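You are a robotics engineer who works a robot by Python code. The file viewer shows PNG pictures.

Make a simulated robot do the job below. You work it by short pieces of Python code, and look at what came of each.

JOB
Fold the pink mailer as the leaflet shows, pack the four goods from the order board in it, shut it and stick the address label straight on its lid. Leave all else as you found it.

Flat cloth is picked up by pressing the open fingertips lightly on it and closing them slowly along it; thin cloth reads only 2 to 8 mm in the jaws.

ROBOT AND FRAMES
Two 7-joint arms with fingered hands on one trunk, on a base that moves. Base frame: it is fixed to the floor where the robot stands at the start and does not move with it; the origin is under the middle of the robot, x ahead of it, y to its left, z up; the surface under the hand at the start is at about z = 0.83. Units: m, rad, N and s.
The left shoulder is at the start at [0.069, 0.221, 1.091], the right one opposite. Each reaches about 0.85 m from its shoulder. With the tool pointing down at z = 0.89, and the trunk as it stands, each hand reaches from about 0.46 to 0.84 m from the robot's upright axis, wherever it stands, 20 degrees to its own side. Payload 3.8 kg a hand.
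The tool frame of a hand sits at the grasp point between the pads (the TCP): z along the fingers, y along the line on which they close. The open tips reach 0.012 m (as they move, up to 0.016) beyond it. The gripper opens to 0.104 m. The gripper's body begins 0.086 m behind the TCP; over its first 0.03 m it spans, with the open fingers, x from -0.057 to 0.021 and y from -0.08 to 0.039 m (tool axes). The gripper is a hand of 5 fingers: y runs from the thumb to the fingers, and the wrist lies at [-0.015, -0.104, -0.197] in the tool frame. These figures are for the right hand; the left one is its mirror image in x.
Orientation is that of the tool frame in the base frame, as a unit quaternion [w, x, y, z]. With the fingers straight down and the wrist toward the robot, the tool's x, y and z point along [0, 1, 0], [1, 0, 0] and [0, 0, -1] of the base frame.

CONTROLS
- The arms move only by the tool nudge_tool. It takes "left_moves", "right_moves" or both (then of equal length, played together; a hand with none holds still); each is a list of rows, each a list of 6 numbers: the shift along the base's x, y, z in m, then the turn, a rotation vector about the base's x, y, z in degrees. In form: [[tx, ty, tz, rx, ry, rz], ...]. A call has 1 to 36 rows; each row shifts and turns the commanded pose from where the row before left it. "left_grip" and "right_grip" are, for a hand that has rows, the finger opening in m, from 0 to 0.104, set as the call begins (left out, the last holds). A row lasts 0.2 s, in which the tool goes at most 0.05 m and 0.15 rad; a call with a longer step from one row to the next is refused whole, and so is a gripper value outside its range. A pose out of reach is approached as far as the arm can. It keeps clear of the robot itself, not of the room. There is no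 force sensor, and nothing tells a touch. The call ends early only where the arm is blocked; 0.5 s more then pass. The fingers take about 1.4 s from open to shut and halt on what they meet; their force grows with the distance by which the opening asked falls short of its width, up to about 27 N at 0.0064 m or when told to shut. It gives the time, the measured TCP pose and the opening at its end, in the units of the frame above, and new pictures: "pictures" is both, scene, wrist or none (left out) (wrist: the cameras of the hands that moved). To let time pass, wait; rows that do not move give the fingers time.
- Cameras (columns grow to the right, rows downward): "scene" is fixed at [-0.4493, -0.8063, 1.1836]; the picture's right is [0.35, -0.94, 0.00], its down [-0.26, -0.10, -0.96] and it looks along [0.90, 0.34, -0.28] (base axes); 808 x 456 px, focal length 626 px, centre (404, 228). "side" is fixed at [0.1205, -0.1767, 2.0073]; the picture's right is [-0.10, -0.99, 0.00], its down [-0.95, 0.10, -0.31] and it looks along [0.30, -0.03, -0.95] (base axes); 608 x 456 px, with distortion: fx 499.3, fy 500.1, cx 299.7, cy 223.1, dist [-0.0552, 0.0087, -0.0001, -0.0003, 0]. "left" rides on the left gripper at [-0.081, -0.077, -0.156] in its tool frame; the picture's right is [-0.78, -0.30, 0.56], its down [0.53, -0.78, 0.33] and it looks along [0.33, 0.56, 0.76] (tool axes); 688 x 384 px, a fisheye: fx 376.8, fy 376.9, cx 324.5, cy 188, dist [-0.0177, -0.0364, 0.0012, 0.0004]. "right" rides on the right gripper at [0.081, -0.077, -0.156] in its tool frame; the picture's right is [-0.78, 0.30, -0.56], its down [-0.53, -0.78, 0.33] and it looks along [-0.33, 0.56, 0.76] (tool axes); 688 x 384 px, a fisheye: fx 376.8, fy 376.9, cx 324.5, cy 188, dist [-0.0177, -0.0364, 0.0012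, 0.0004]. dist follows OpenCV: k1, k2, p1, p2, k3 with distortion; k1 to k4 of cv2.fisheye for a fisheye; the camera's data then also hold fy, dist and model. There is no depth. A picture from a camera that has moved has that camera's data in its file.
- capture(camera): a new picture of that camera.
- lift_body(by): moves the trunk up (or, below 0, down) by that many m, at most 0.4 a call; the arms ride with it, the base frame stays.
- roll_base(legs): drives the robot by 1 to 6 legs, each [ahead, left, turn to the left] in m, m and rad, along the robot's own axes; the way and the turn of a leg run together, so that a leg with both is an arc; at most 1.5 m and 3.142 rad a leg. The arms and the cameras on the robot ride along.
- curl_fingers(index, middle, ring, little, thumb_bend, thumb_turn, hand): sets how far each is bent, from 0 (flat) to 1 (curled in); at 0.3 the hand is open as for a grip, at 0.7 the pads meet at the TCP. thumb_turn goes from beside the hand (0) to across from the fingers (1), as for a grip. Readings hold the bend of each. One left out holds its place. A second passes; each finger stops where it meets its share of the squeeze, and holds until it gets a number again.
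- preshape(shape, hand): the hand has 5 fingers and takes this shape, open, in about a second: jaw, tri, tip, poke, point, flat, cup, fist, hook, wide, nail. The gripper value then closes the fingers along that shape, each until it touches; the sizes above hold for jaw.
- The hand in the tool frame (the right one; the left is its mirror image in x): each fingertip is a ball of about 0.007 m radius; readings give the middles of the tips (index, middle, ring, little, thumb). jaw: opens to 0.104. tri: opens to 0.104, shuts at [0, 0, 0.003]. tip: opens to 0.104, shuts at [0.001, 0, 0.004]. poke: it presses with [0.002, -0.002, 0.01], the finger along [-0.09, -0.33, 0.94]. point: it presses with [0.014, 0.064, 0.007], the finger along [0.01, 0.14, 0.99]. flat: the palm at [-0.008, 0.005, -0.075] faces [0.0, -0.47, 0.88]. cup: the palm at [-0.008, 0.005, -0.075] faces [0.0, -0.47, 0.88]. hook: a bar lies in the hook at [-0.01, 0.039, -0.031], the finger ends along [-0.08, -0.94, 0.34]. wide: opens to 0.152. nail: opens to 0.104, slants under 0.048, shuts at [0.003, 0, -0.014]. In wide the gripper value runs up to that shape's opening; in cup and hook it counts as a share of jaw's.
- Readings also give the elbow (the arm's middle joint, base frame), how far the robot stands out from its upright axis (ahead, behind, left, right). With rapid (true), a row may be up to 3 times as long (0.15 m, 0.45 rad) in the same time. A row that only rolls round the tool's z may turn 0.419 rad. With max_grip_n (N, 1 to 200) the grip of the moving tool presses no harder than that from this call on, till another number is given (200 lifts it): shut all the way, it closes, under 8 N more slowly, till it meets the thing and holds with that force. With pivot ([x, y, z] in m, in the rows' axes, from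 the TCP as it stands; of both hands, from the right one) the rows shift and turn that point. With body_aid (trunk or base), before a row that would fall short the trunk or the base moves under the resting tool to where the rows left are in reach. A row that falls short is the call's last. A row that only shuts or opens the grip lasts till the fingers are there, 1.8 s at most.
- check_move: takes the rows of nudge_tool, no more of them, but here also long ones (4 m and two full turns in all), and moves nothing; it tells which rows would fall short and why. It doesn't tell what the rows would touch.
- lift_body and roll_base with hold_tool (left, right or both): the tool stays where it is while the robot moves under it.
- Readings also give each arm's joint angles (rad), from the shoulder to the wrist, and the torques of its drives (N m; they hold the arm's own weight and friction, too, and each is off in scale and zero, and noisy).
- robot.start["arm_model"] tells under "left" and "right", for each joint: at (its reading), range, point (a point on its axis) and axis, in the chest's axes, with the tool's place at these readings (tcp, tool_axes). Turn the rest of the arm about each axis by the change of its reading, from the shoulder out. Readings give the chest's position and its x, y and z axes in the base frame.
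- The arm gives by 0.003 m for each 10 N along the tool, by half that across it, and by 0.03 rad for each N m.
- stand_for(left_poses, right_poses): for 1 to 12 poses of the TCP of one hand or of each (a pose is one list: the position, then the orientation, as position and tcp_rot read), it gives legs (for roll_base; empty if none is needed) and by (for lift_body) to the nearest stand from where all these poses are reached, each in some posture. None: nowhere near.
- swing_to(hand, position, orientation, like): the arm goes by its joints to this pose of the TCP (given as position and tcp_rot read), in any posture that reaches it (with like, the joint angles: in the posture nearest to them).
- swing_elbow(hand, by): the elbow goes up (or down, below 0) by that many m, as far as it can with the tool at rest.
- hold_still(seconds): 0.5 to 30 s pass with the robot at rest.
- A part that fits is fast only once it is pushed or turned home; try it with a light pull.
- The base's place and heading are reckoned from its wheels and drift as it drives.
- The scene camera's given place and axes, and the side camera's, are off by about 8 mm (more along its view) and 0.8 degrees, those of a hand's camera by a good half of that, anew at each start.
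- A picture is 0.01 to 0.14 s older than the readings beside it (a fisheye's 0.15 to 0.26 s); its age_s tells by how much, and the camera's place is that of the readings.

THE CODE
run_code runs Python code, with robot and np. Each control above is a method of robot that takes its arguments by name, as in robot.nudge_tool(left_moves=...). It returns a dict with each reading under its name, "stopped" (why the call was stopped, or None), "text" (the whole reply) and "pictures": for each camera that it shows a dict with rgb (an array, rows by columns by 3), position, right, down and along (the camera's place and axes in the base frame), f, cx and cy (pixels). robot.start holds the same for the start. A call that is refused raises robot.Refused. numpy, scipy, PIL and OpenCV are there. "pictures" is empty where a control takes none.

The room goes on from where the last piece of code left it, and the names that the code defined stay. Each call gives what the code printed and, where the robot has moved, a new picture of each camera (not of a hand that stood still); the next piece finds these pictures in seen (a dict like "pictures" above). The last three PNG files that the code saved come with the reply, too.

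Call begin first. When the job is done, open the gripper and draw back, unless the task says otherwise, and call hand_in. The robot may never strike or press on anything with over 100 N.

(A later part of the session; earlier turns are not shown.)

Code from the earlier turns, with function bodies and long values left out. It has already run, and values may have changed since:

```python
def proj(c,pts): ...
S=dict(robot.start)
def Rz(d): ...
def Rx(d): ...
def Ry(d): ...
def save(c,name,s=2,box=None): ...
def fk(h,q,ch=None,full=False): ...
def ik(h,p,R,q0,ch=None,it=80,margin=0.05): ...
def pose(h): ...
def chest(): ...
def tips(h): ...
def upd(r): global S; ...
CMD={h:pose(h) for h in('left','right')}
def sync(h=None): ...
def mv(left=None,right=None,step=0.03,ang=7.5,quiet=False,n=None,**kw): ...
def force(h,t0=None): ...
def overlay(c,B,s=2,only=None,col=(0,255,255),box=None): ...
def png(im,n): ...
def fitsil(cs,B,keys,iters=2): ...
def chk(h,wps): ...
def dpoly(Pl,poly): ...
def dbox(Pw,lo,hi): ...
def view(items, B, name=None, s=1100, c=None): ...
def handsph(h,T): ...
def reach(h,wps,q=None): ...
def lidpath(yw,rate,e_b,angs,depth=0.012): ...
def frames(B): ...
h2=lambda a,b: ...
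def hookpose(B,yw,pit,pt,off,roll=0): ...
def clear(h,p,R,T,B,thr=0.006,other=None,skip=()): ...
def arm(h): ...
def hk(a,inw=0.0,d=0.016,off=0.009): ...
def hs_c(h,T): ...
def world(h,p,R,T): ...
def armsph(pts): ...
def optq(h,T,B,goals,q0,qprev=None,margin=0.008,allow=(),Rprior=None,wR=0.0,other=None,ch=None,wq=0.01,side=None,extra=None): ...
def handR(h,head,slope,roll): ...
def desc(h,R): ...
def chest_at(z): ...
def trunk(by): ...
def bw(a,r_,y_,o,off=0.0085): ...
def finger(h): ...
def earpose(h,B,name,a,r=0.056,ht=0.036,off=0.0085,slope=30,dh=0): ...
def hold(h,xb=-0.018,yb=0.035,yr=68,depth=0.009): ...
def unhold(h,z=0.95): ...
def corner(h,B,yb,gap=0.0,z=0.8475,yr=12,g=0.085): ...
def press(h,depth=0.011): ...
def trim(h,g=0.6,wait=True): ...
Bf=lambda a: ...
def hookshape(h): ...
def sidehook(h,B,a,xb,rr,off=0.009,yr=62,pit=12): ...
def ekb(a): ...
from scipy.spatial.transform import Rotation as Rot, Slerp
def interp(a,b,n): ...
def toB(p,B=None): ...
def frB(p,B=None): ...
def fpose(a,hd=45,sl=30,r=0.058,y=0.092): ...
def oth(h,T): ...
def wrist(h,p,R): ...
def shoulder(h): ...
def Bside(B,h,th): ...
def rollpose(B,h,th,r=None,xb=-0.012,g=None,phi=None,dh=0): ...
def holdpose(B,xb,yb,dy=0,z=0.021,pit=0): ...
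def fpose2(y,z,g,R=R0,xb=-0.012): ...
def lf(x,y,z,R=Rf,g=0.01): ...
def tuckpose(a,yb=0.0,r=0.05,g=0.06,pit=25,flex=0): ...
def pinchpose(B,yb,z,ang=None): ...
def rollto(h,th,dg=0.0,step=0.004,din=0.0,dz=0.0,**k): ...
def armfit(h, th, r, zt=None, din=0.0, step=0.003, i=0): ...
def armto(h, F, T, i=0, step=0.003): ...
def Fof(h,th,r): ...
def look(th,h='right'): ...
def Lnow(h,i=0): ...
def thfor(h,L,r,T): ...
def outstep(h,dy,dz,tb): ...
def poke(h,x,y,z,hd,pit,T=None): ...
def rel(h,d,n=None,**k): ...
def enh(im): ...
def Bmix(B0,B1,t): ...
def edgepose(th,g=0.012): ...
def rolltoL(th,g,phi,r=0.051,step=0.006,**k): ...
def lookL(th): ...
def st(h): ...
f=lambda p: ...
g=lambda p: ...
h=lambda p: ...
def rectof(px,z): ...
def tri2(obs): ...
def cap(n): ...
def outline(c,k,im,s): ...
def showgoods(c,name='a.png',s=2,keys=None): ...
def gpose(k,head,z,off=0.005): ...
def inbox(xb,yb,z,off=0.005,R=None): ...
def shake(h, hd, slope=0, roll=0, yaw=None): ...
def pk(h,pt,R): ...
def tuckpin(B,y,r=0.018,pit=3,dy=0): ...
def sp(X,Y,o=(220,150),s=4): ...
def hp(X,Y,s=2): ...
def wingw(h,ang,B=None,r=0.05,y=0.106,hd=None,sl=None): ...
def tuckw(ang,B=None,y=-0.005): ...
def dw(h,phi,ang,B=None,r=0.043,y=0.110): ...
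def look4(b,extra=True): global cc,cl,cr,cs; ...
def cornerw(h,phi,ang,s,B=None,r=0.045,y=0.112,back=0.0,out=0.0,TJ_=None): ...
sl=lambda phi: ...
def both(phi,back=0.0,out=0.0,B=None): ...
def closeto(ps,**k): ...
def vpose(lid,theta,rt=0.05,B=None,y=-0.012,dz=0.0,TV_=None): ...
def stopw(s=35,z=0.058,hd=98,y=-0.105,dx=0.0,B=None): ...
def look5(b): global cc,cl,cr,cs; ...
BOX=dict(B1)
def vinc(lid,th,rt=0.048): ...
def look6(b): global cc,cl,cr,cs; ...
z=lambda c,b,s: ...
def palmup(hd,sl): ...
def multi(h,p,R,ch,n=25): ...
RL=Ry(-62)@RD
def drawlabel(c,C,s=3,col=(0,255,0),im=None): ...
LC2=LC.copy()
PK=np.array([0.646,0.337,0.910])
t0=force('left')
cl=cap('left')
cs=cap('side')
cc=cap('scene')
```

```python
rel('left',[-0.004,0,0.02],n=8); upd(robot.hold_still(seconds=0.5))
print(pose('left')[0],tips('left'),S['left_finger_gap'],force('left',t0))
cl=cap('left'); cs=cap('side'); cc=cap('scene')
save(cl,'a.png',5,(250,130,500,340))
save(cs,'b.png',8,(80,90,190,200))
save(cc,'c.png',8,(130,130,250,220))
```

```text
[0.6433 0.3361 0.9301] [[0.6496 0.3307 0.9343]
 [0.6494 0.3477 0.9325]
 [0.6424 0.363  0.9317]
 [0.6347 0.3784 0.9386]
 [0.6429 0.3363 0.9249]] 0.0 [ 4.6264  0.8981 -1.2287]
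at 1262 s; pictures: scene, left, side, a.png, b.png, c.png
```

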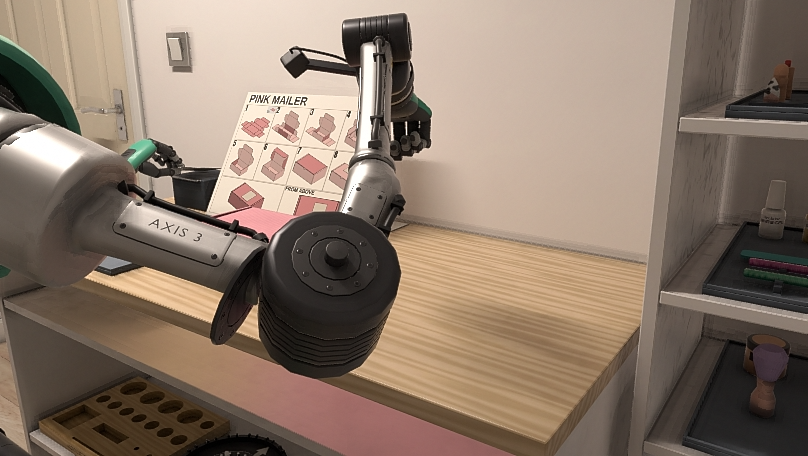

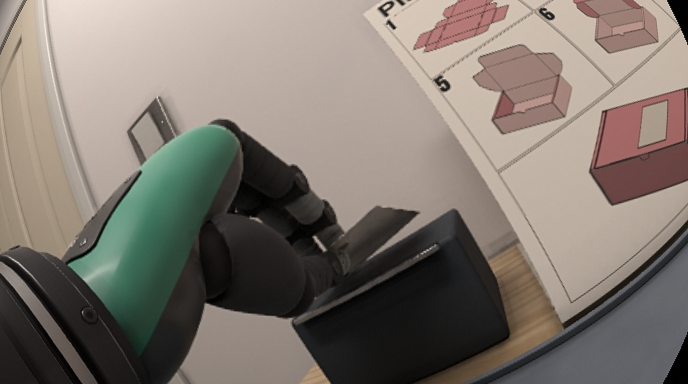

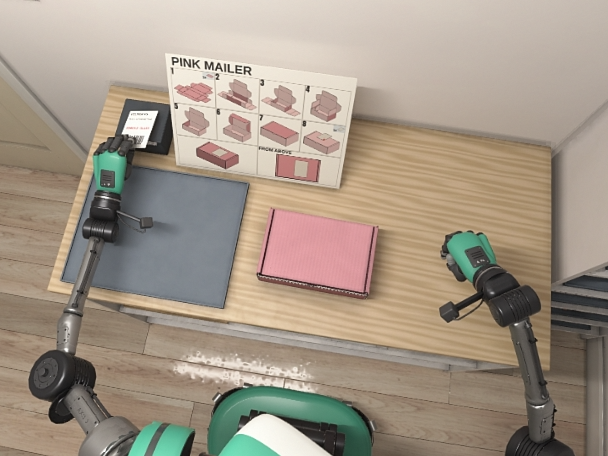

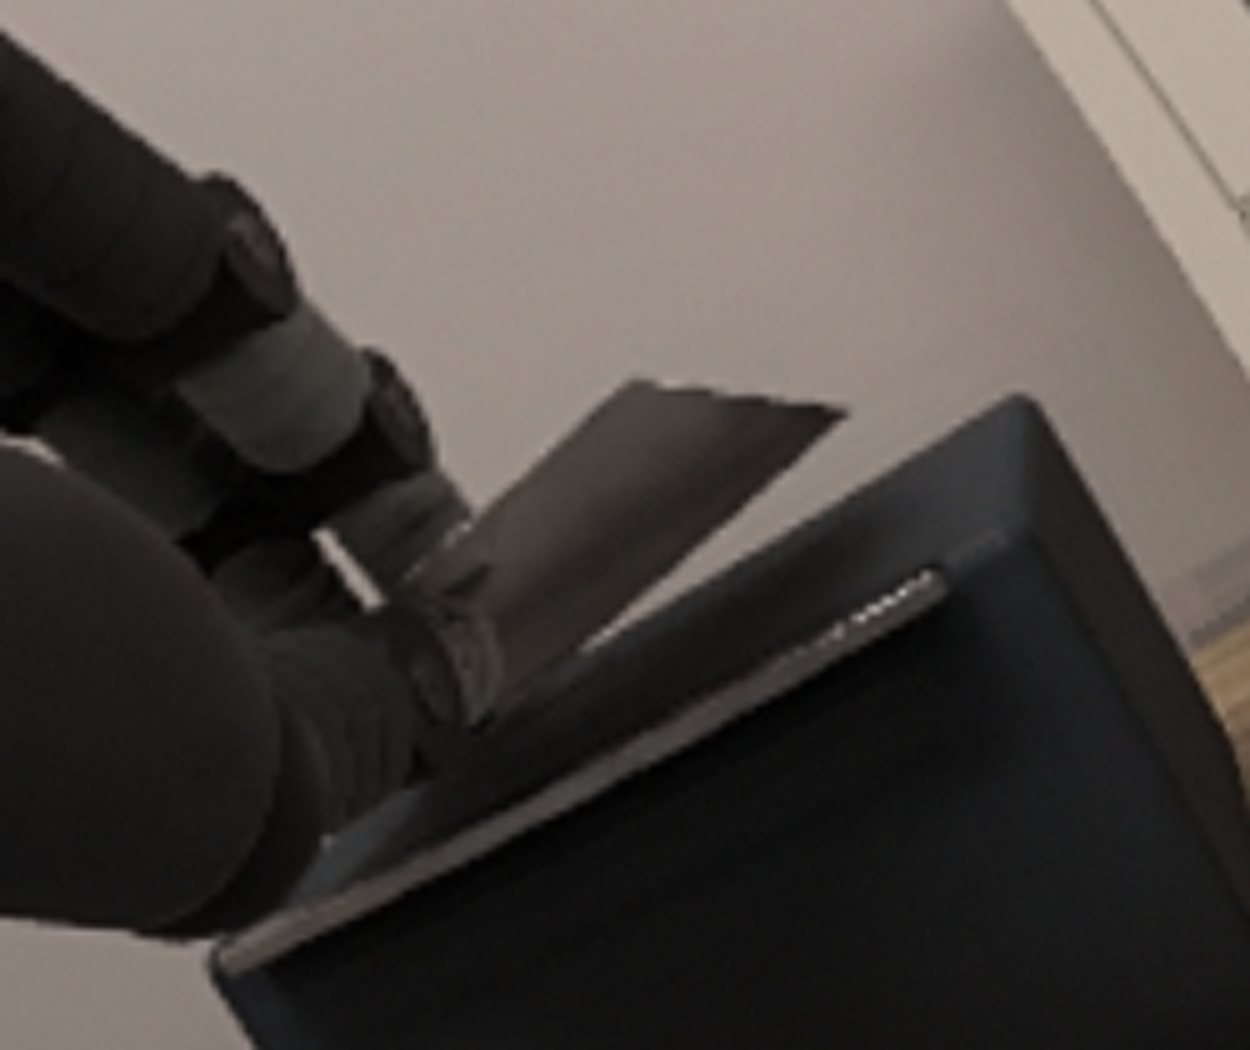

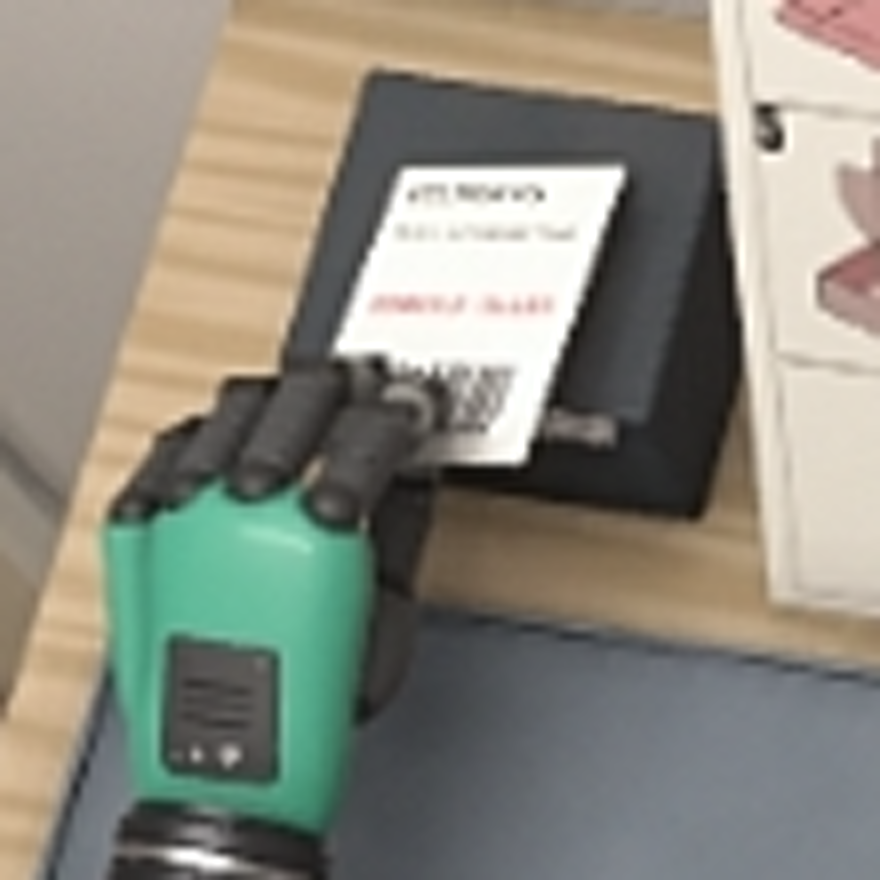

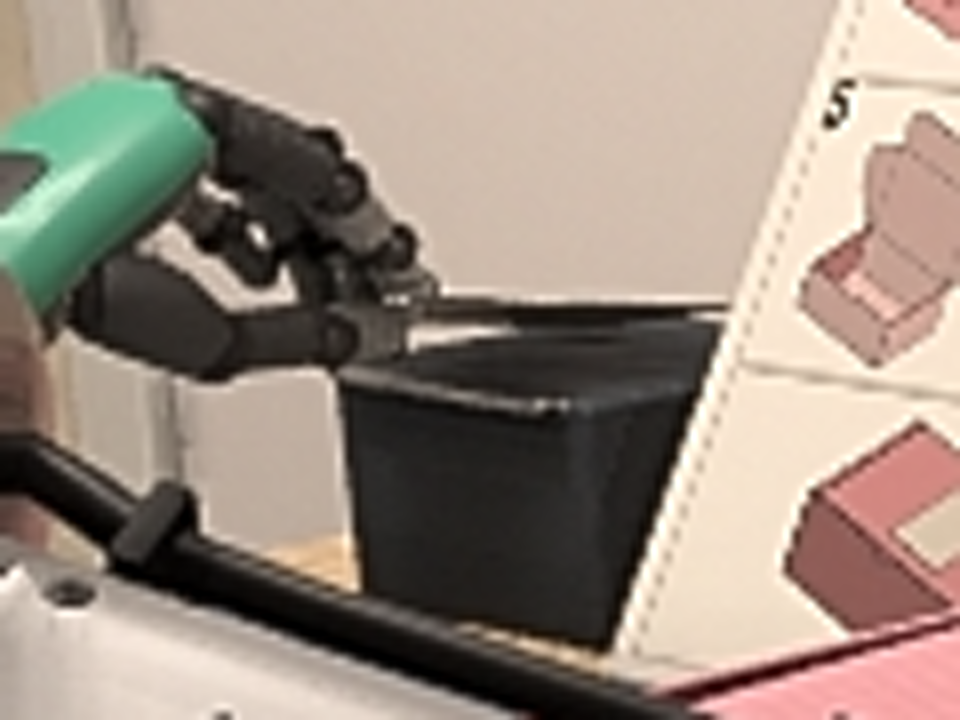

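```python
rel('left',[0.004,0,0.03],n=12); upd(robot.hold_still(seconds=0.5))
print(pose('left')[0],tips('left'),S['left_finger_gap'],force('left',t0))
print({k:v for k,v in S.items() if 'left' in k and ('bend' in k or 'finger' in k)})
cl=cap('left'); cs=cap('side'); cc=cap('scene')
save(cl,'a.png',5,(250,130,500,340))
save(cs,'b.png',8,(80,90,190,200))
save(cc,'c.png',8,(130,120,250,220))
```

```text
[0.647  0.3358 0.9606] [[0.6533 0.33   0.9649]
 [0.653  0.3462 0.962 ]
 [0.6462 0.3626 0.9608]
 [0.6384 0.378  0.9691]
 [0.6466 0.3358 0.956 ]] 0.0 [ 1.505   1.2827 -0.6512]
{'left_finger_gap': 0.0, 'left_bend': [0.7, 0.71, 0.72, 0.71, 0.7, 1.0], 'left_fingertips': [[-0.0057, 0.0068, 0.0036], [0.0105, 0.004, 0.0046], [0.0268, -0.0002, -0.0009], [0.0422, 0.0034, -0.0117], [0.0, -0.0042, 0.0018]]}
at 1265 s; pictures: scene, left, side, a.png, b.png, c.png
```

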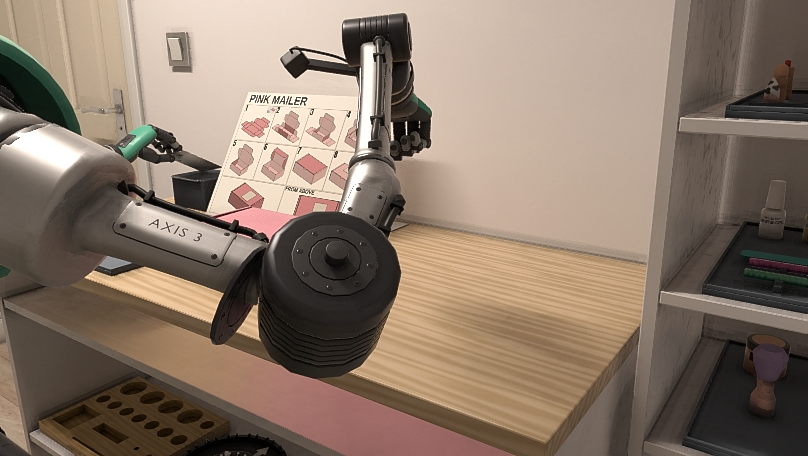

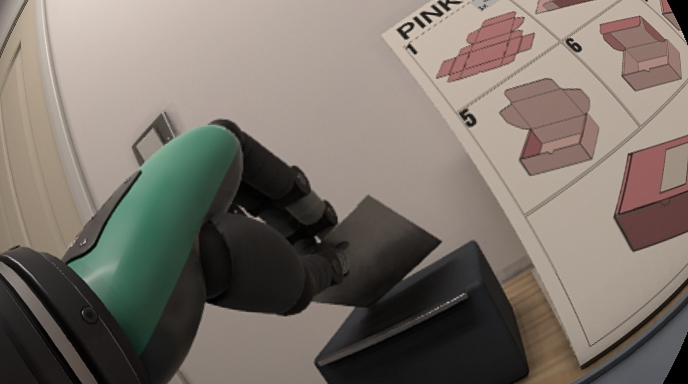

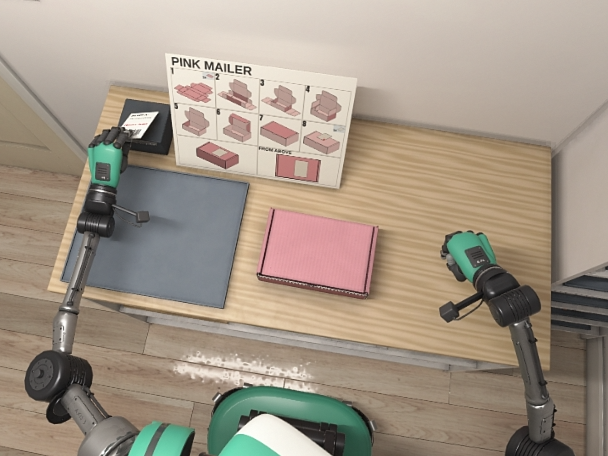

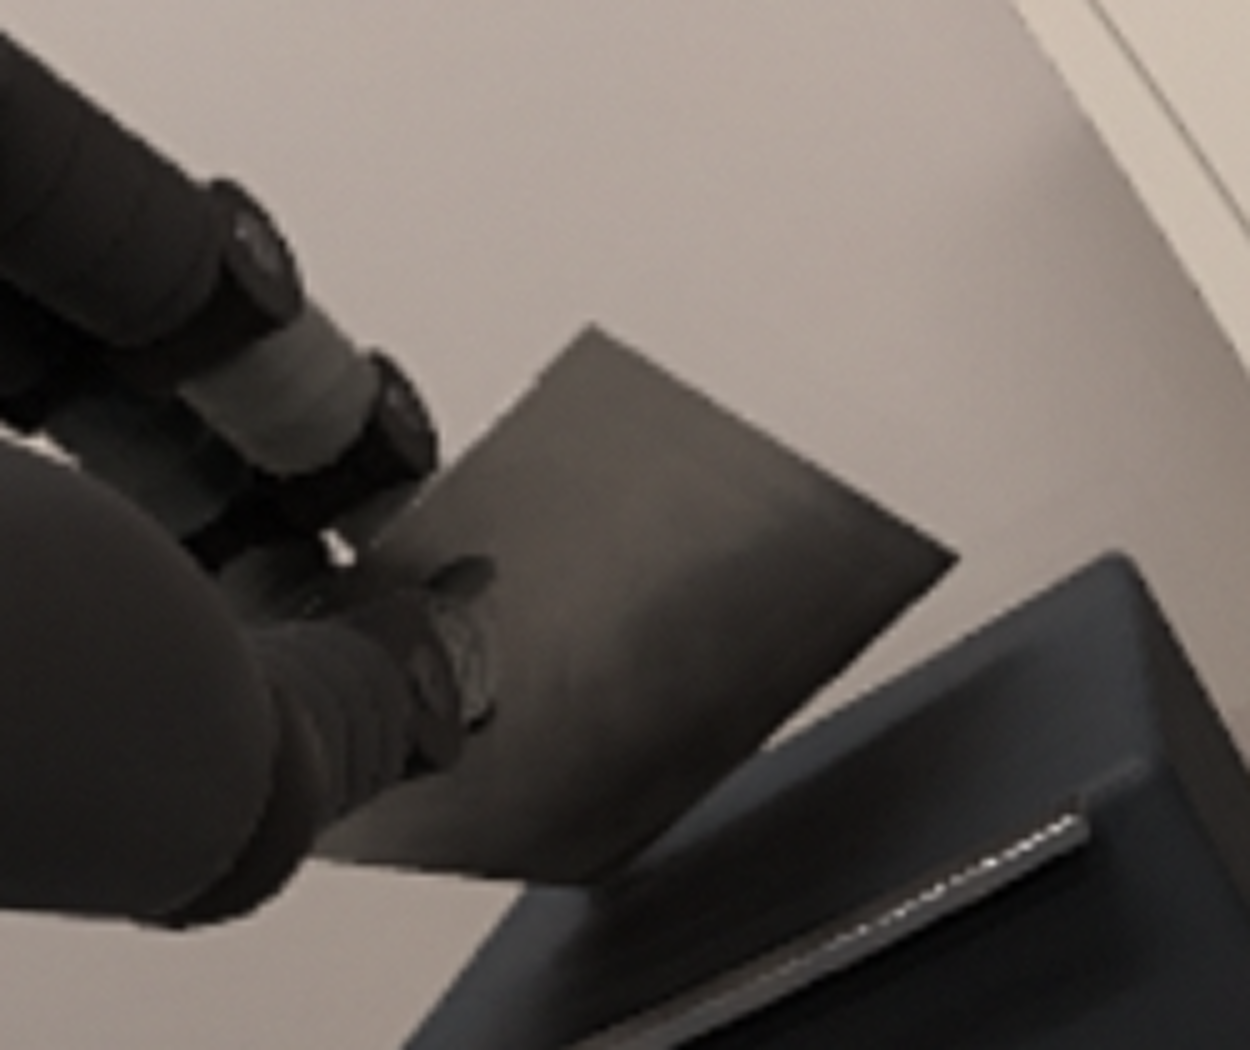

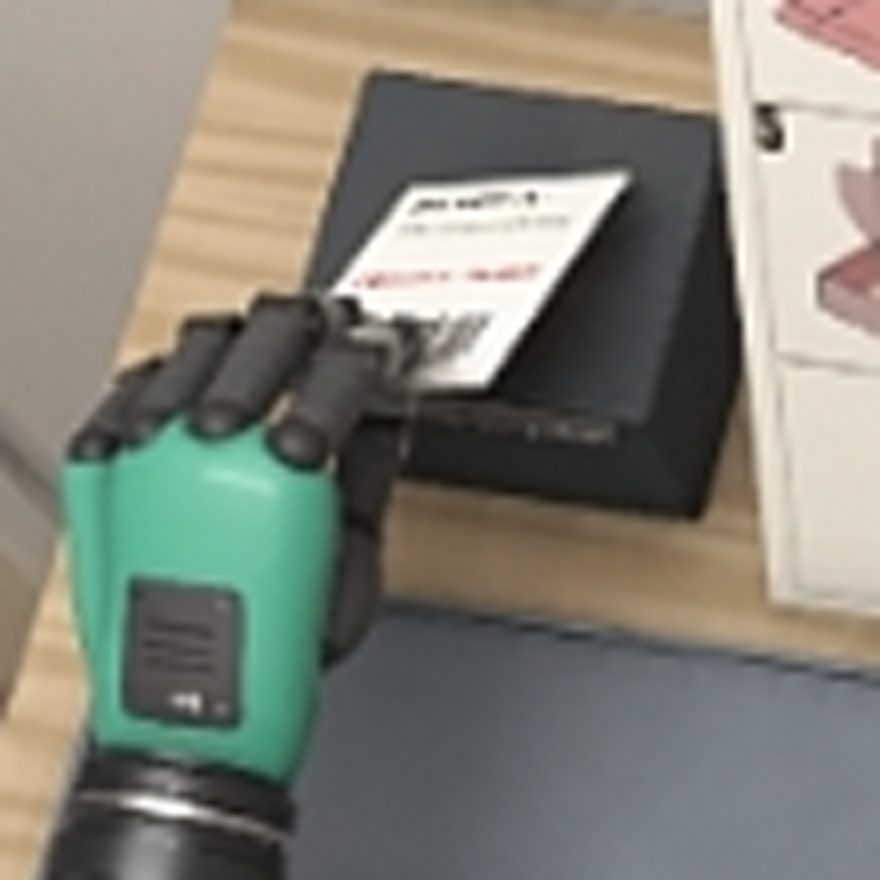

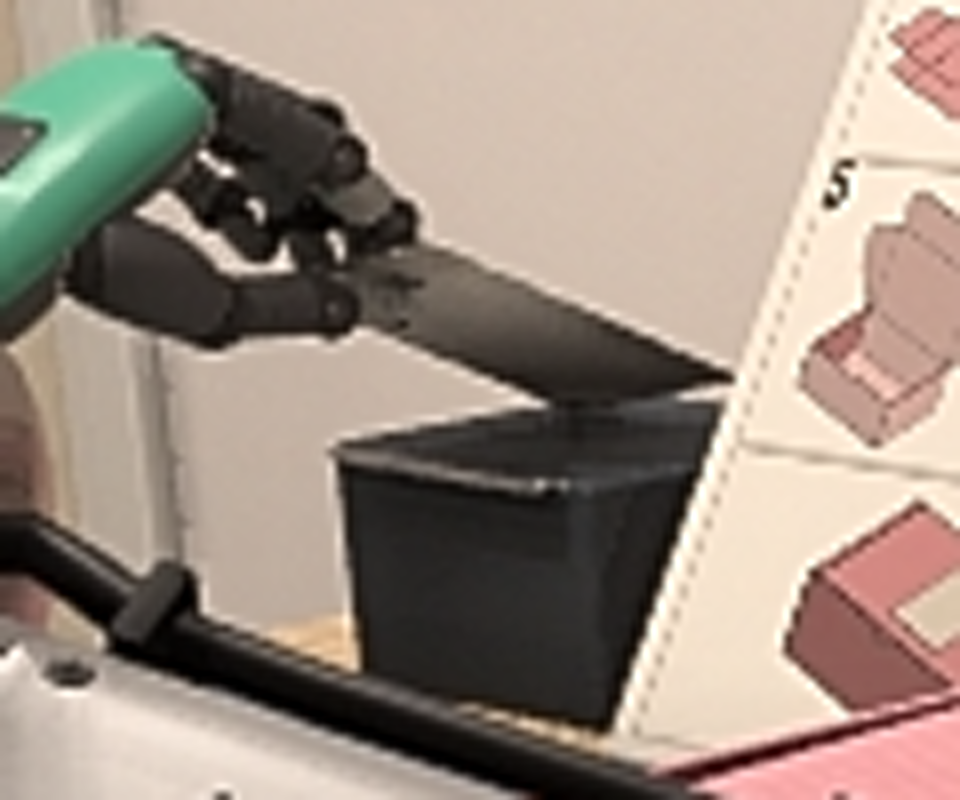

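```python
rel('left',[0.006,0,0.03],n=12); upd(robot.hold_still(seconds=1.0))
print(pose('left')[0],tips('left'),S['left_finger_gap'],force('left',t0))
print({k:v for k,v in S.items() if 'left' in k and ('bend' in k or 'finger' in k)})
cl=cap('left'); cs=cap('side'); cc=cap('scene')
save(cl,'a.png',5,(250,130,500,360))
save(cs,'b.png',8,(80,90,190,200))
save(cc,'c.png',8,(130,110,250,210))
```

```text
[0.6526 0.338  0.9896] [[0.6602 0.3325 0.9941]
 [0.6586 0.3484 0.991 ]
 [0.6532 0.3655 0.9915]
 [0.644  0.3802 0.9981]
 [0.6529 0.3375 0.9836]] 0.0 [-1.9728 -0.453  -0.8748]
{'left_finger_gap': 0.0, 'left_bend': [0.7, 0.71, 0.72, 0.71, 0.7, 1.0], 'left_fingertips': [[-0.0054, 0.0075, 0.0046], [0.0105, 0.004, 0.0046], [0.0275, 0.0019, -0.0004], [0.0422, 0.0034, -0.0117], [-0.0005, -0.0052, 0.0031]]}
at 1269 s; pictures: scene, left, side, a.png, b.png, c.png
```

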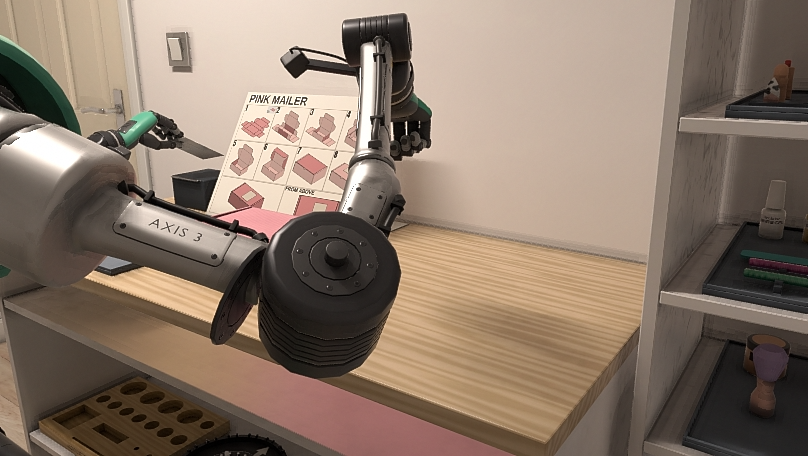

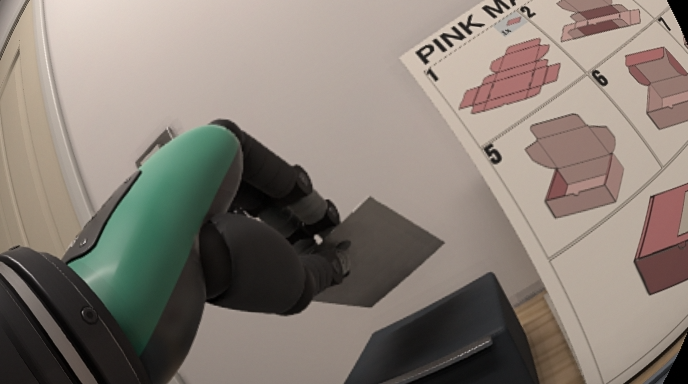

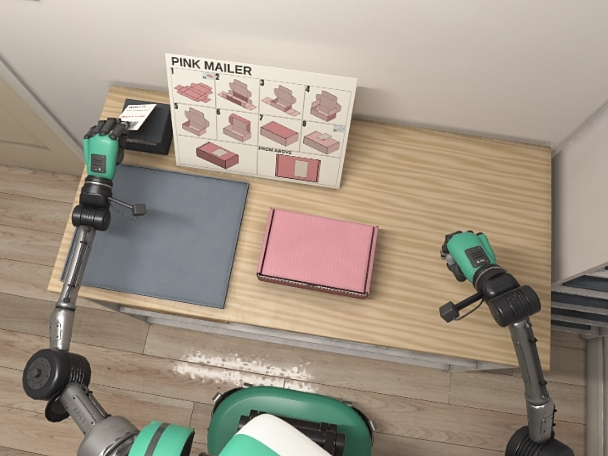

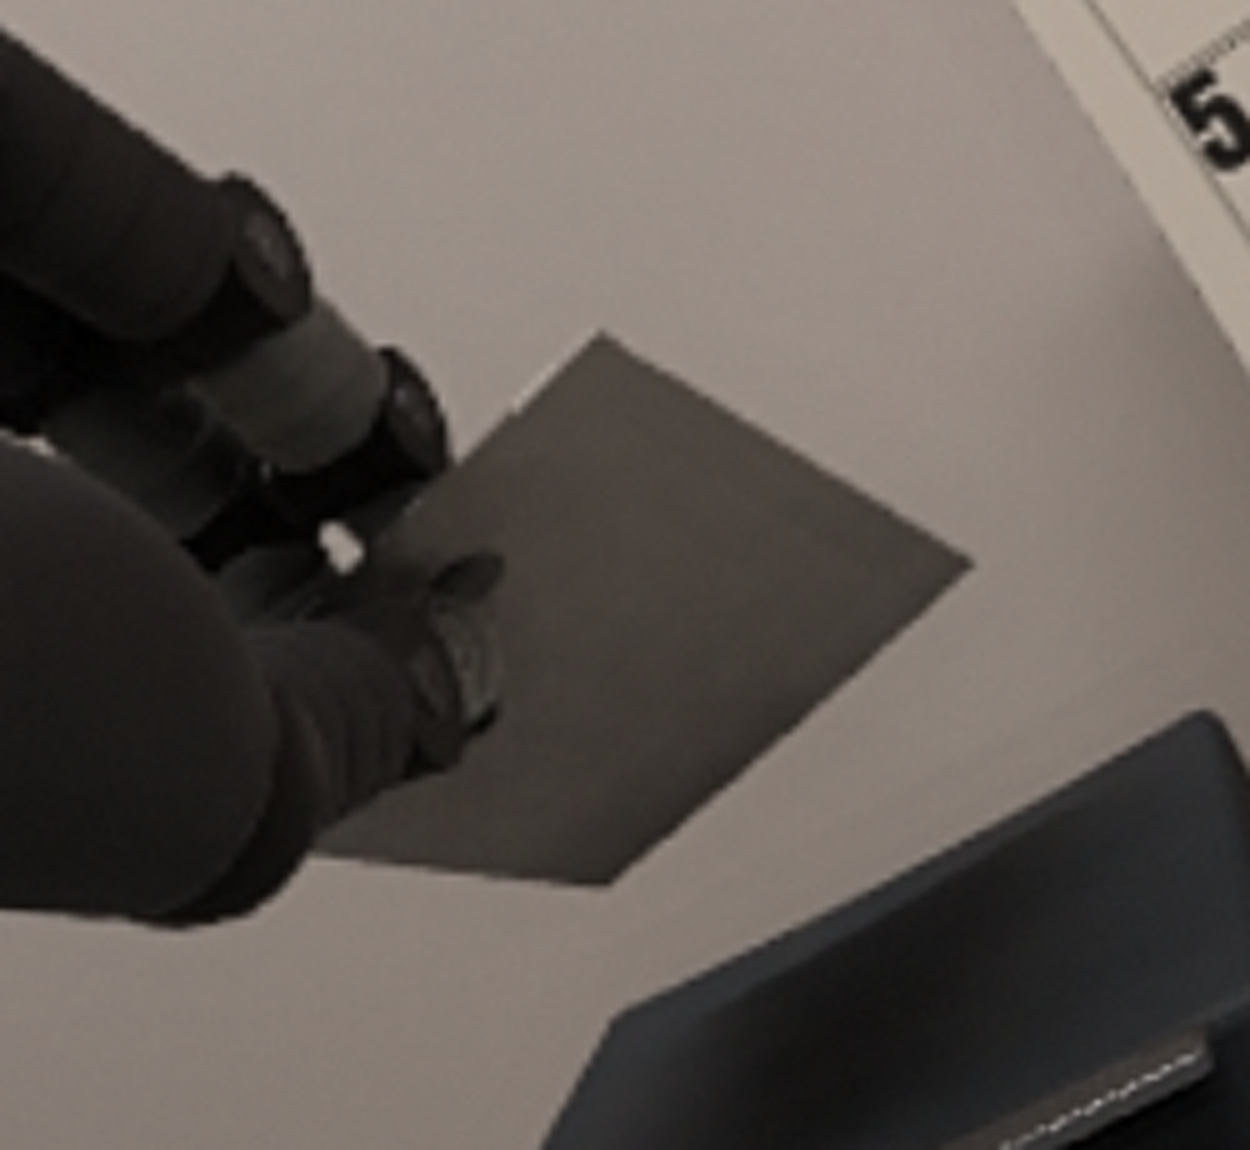

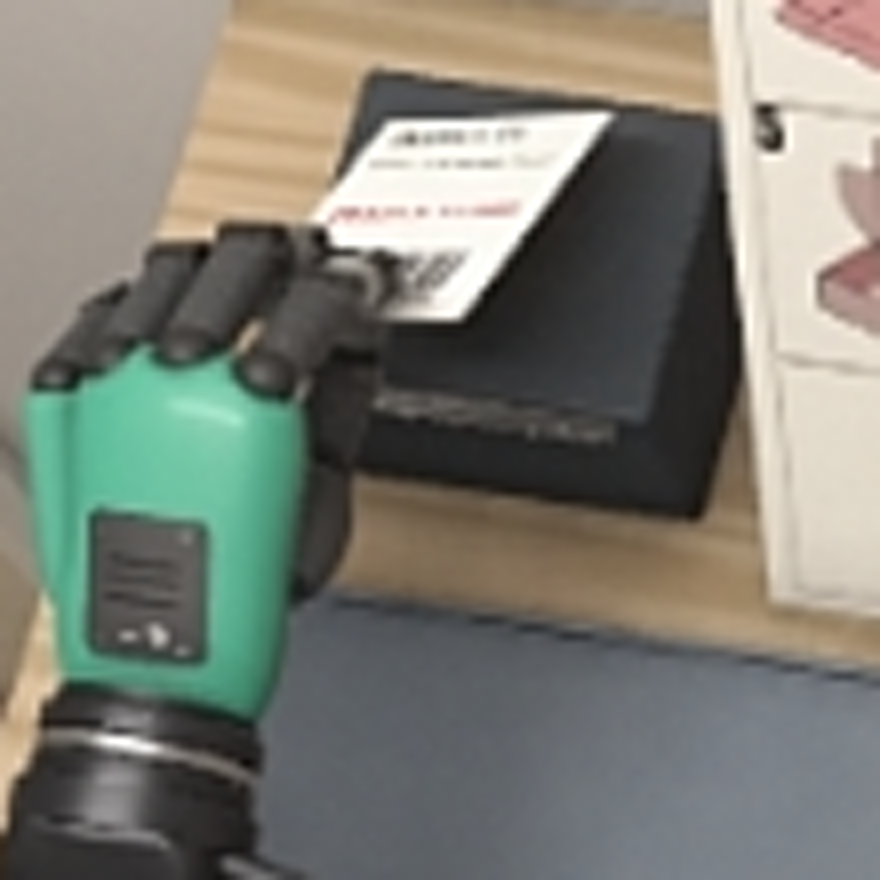

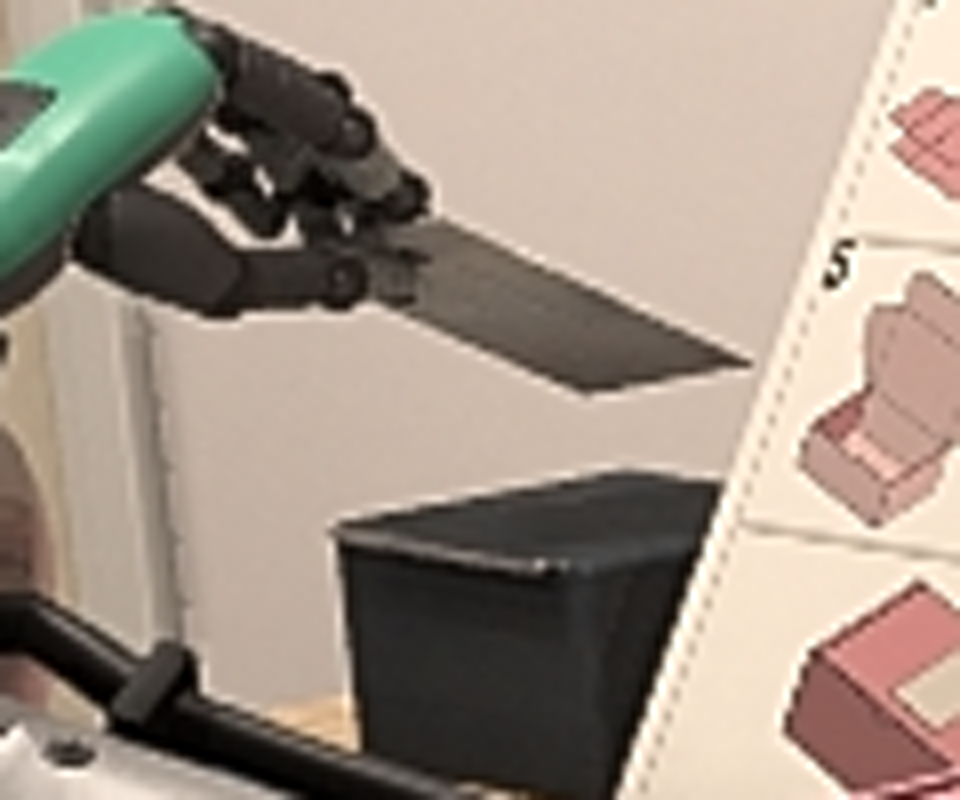

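```python
from scipy.optimize import least_squares
LM=np.array([[0.058,0.038,0],[0.058,-0.038,0],[-0.058,-0.038,0],[-0.058,0.038,0]]) # FL, FR, NR, NL
def zp(x,y,s,o): return np.array([(x+0.5)/s-0.5+o[0],(y+0.5)/s-0.5+o[1]])
def lcorn(Lp): return Lp[0]+LM@Lp[1].T
def fitlab(obs,L0,edges=(),prior=0.0):
    def mk(x): return (L0[0]+x[:3]*0.001, Rot.from_rotvec(np.radians(x[3:])).as_matrix()@L0[1])
    def res(x):
        C=lcorn(mk(x)); r=[]
        for c,i,px,w in obs: r+=list((proj(c,C[i])[0]-px)*w)
        for c,i,j,px,w in edges:
            uv=proj(c,np.linspace(C[i],C[j],200)); k=np.argmin(np.linalg.norm(uv-px,axis=1)); k=min(k,198)
            t=uv[k+1]-uv[k]; t/=np.linalg.norm(t); r.append(w*np.cross(t,px-uv[k]))
        return np.array(r+list(prior*x))
    s=least_squares(res,np.zeros(6),diff_step=None,x_scale=1.0)
    Lp=mk(s.x); print('res',np.round(s.fun[:-6],1)); print('centre',Lp[0],'ypr',np.round(Rot.from_matrix(Lp[1]).as_euler('ZYX',degrees=True),1)); return Lp
o=(250,130)
L0=(np.array([0.69,0.335,0.97]),Ry(20)@Rx(-17))
ob=[(cl,2,zp(601,330,5,o),1),(cl,1,zp(974,565,5,o),1),(cl,0,zp(608,885,5,o),1)]
ed=[(cl,2,3,zp(452,465,5,o),1),(cl,0,3,zp(310,853,5,o),1)]
La=fitlab(ob,L0,ed)
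ob2=[(cs,0,zp(385,116,8,(80,90)),1),(cs,1,zp(613,112,8,(80,90)),1),(cs,2,zp(463,323,8,(80,90)),1),(cc,1,zp(753,364,8,(130,110)),0.5),(cc,0,zp(590,394,8,(130,110)),0.5),(cc,2,zp(440,217,8,(130,110)),0.5)]
Lb=fitlab(ob+ob2,L0,ed)
p,R=pose('left')
for Lp in (La,Lb):
    print('tips in label frame',np.round((tips('left')-Lp[0])@Lp[1],4)); print('corners',lcorn(Lp))
LH=(R.T@(Lb[0]-p),R.T@Lb[1]); print(LH)
```

```text
res [-0.5 -0.4  0.3 -0.1 -0.4  0.3  0.8 -0.3]
centre [0.6945 0.3364 0.9697] ypr [ -2.3  28.  -12.9]
res [-0.7 -0.2  0.5 -0.1 -1.4  0.3  1.7  0.2  1.4 -0.2  1.2 -0.2  0.8 -0.3  0.3 -0.4  0.4 -0.1  0.5  0.2]
centre [0.6918 0.336  0.9701] ypr [ -2.2  27.7 -12.3]
tips in label frame [[-0.0416 -0.0063  0.0041]
 [-0.0421  0.0099  0.004 ]
 [-0.0477  0.0268  0.0054]
 [-0.0594  0.0406  0.0098]
 [-0.0433  0.001  -0.0073]]
corners [[0.7432 0.3716 0.935 ]
 [0.7482 0.2972 0.95  ]
 [0.6459 0.3013 1.0044]
 [0.6409 0.3756 0.9895]]
tips in label frame [[-0.0391 -0.0059  0.0054]
 [-0.0395  0.0104  0.0051]
 [-0.0451  0.0273  0.0064]
 [-0.0568  0.0411  0.0107]
 [-0.0407  0.0014 -0.0061]]
corners [[0.7408 0.3713 0.936 ]
 [0.7455 0.2968 0.9503]
 [0.6429 0.3007 1.0043]
 [0.6382 0.3751 0.9899]]
(array([-0.0019,  0.0011,  0.0438]), array([[-0.0299,  0.9799,  0.1972],
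       [ 0.0032, -0.1972,  0.9804],
       [ 0.9995,  0.0299,  0.0028]]))
at 1269 s; pictures: none, as the robot has not moved
```

```python
cr=cap('right'); cs=cap('side'); cc=cap('scene')
BOX=fitsil([cs,cr],BOX,['x','y','yaw'])
TL=np.array(S['left_fingertips'])
def lidz(x): return 0.0795+0.005*x/0.155
PIN=np.array([-0.040,0.001,0.0])   # pinch point in label frame
def layposes(th_free,tilt,dz=0,xc=-0.001,yc=-0.02):
    Rb=Rz(BOX['yaw']); Rh=Rb@Ry(th_free)@LH[1].T
    far=frB([xc+0.058,yc,lidz(xc+0.058)+dz])
    pin=far+Rb@Ry(tilt)@(PIN-[0.058,0,0])
    pin_tool=LH[0]+LH[1]@PIN
    return pin-Rh@pin_tool,Rh
for th,tl in [(28,28),(28,15),(28,10),(32,10),(25,10),(20,20)]:
    p,R=layposes(th,tl); print(th,tl,p,'thumb',toB(p+R@TL[4]),clear('left',p,R,TL,BOX,0.012))
ch=chest(); print(ch[0])
q=np.array(S['left_joint angles'])
for dzc in (0,0.05,0.1):
    c2=(ch[0]+[0,0,dzc],ch[1]); qq=q.copy(); out=[]
    for p,R in [(np.array([0.5,0.3,1.02]),RL),(np.array([0.45,0.1,1.02]),RL),layposes(28,28,0.04),layposes(28,28),layposes(28,10)]:
        qq,e=ik('left',p,R,qq,c2); out.append(round(e*1000))
    print(dzc,out,qq.round(2),fk('left',qq,c2,True)[2].round(3)[[3,5]])
png(overlay(cr,BOX,2,only=['lid']),'a.png'); png(overlay(cs,BOX,5,only=['lid'],box=(230,180,410,320)),'b.png')
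```

```text
{'x': 0.4562, 'y': -0.1359, 'yaw': -2.0041} it 4 err 603.9
28 28 [ 0.4222 -0.154   0.9584] thumb [-0.033  -0.0186  0.1223] {}
28 15 [ 0.4141 -0.1537  0.9377] thumb [-0.0412 -0.0186  0.1017] {}
28 10 [ 0.4123 -0.1536  0.9294] thumb [-0.043  -0.0186  0.0934] {'thumb/front': 8, 'ring_tip/lid': 11, 'thumb/lid': 11, 'thumb_tip/lid': 9}
32 10 [ 0.4123 -0.1536  0.9296] thumb [-0.0434 -0.0186  0.0936] {'thumb/front': 11, 'ring_tip/lid': 12, 'thumb_tip/lid': 9}
25 10 [ 0.4122 -0.1536  0.9292] thumb [-0.0427 -0.0186  0.0932] {'thumb/front': 6, 'ring_tip/lid': 11, 'thumb/lid': 10, 'thumb_tip/lid': 9}
20 20 [ 0.4166 -0.1538  0.9453] thumb [-0.0379 -0.0186  0.1094] {}
[-0.0766 -0.1391  1.1211]
0 [0, 0, 0, 0, 0] [-0.22 -0.35 -0.51  2.15 -1.01 -0.19  0.29] [[-0.117 -0.031  0.856]
 [ 0.192 -0.116  0.934]]
0.05 [0, 0, 0, 0, 0] [ 0.44  0.44 -1.07  2.03  1.95  1.03 -1.88] [[ 0.054  0.181  0.902]
 [ 0.192 -0.116  0.934]]
0.1 [0, 0, 0, 0, 0] [ 0.3   0.37 -0.99  1.9   1.75  0.91 -1.74] [[ 0.019  0.164  0.938]
 [ 0.192 -0.116  0.934]]
at 1269 s; pictures: a.png, b.png
```

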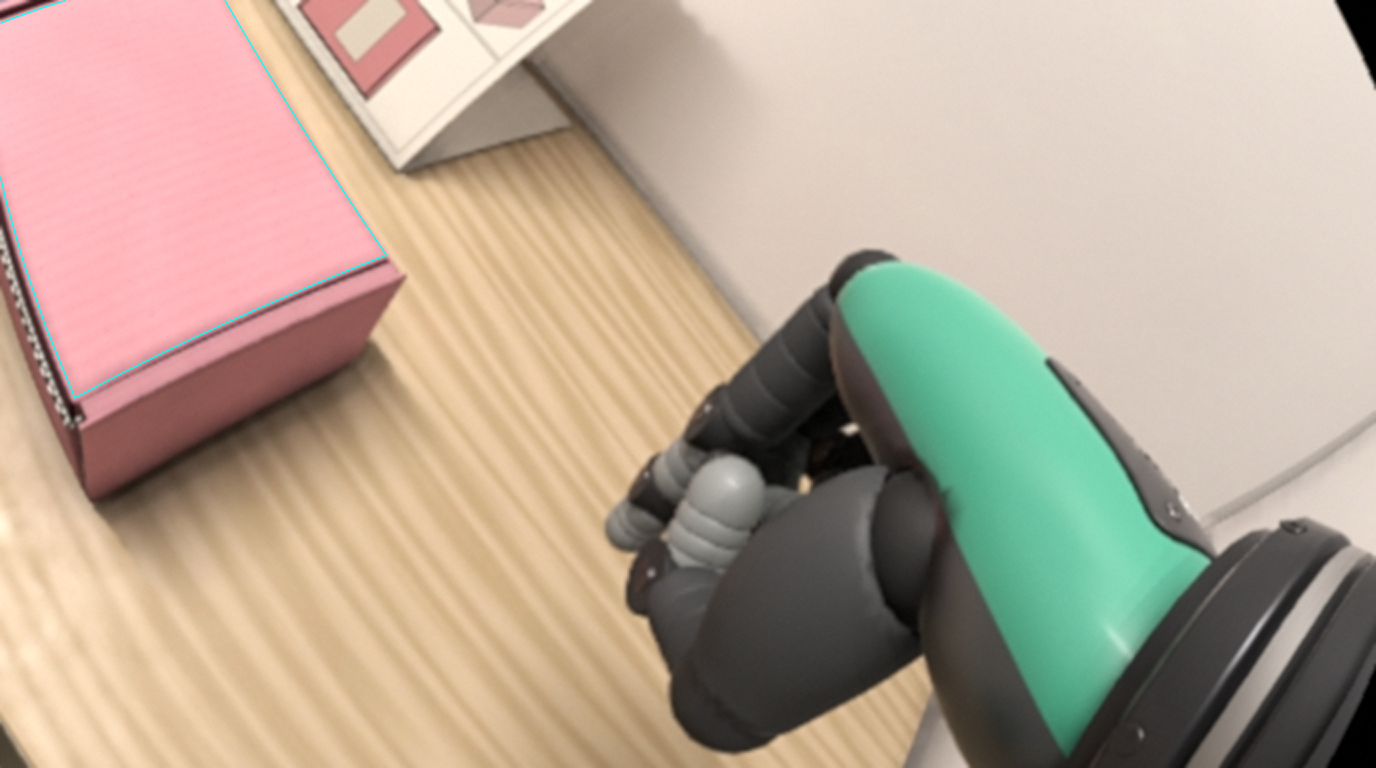

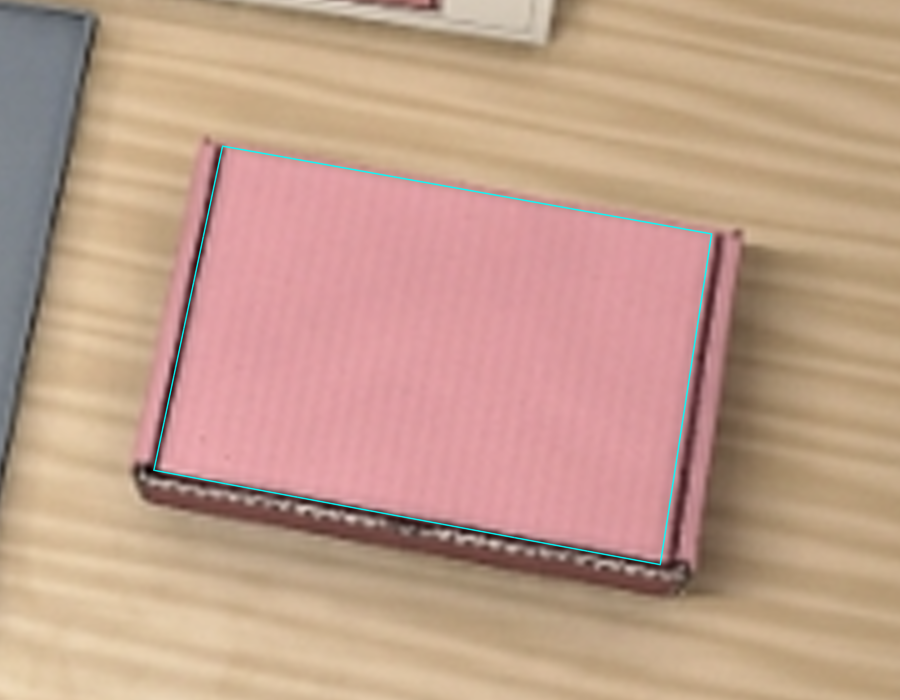

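```python
CMD['left']=pose('left')
mv(left=[([0.60,0.335,1.0],RL),([0.50,0.28,1.02],RL)],step=0.012)
r=upd(robot.lift_body(by=0.1,hold_tool='left')); sync(); print(chest()[0],pose('left'),pose('right')[0],S['left_joint angles'])
cl=cap('left'); p,R=pose('left')
png(drawlabel(cl,lcorn((p+R@LH[0],R@LH[1])),2),'a.png')
print(chk('left',[(np.array([0.45,0.1,1.02]),RL),layposes(28,28,0.05),layposes(28,28),layposes(28,8)]))
```

```text
left [0.5024 0.279  1.0212] err mm [ 2.4 -1.   1.2] ang 0.27 gap 0.0
[-0.1064 -0.1371  1.2252] (array([0.5033, 0.2776, 1.0197]), array([[ 0.001 ,  0.4743,  0.8804],
       [ 1.    , -0.0007, -0.0008],
       [ 0.0002,  0.8804, -0.4743]])) [ 0.4506 -0.4009  1.1175] [-0.017, 0.712, 0.147, 1.724, 1.061, 0.03, -0.34]
['every row is in reach']
True
at 1274 s; pictures: scene, right, left, side, a.png
```

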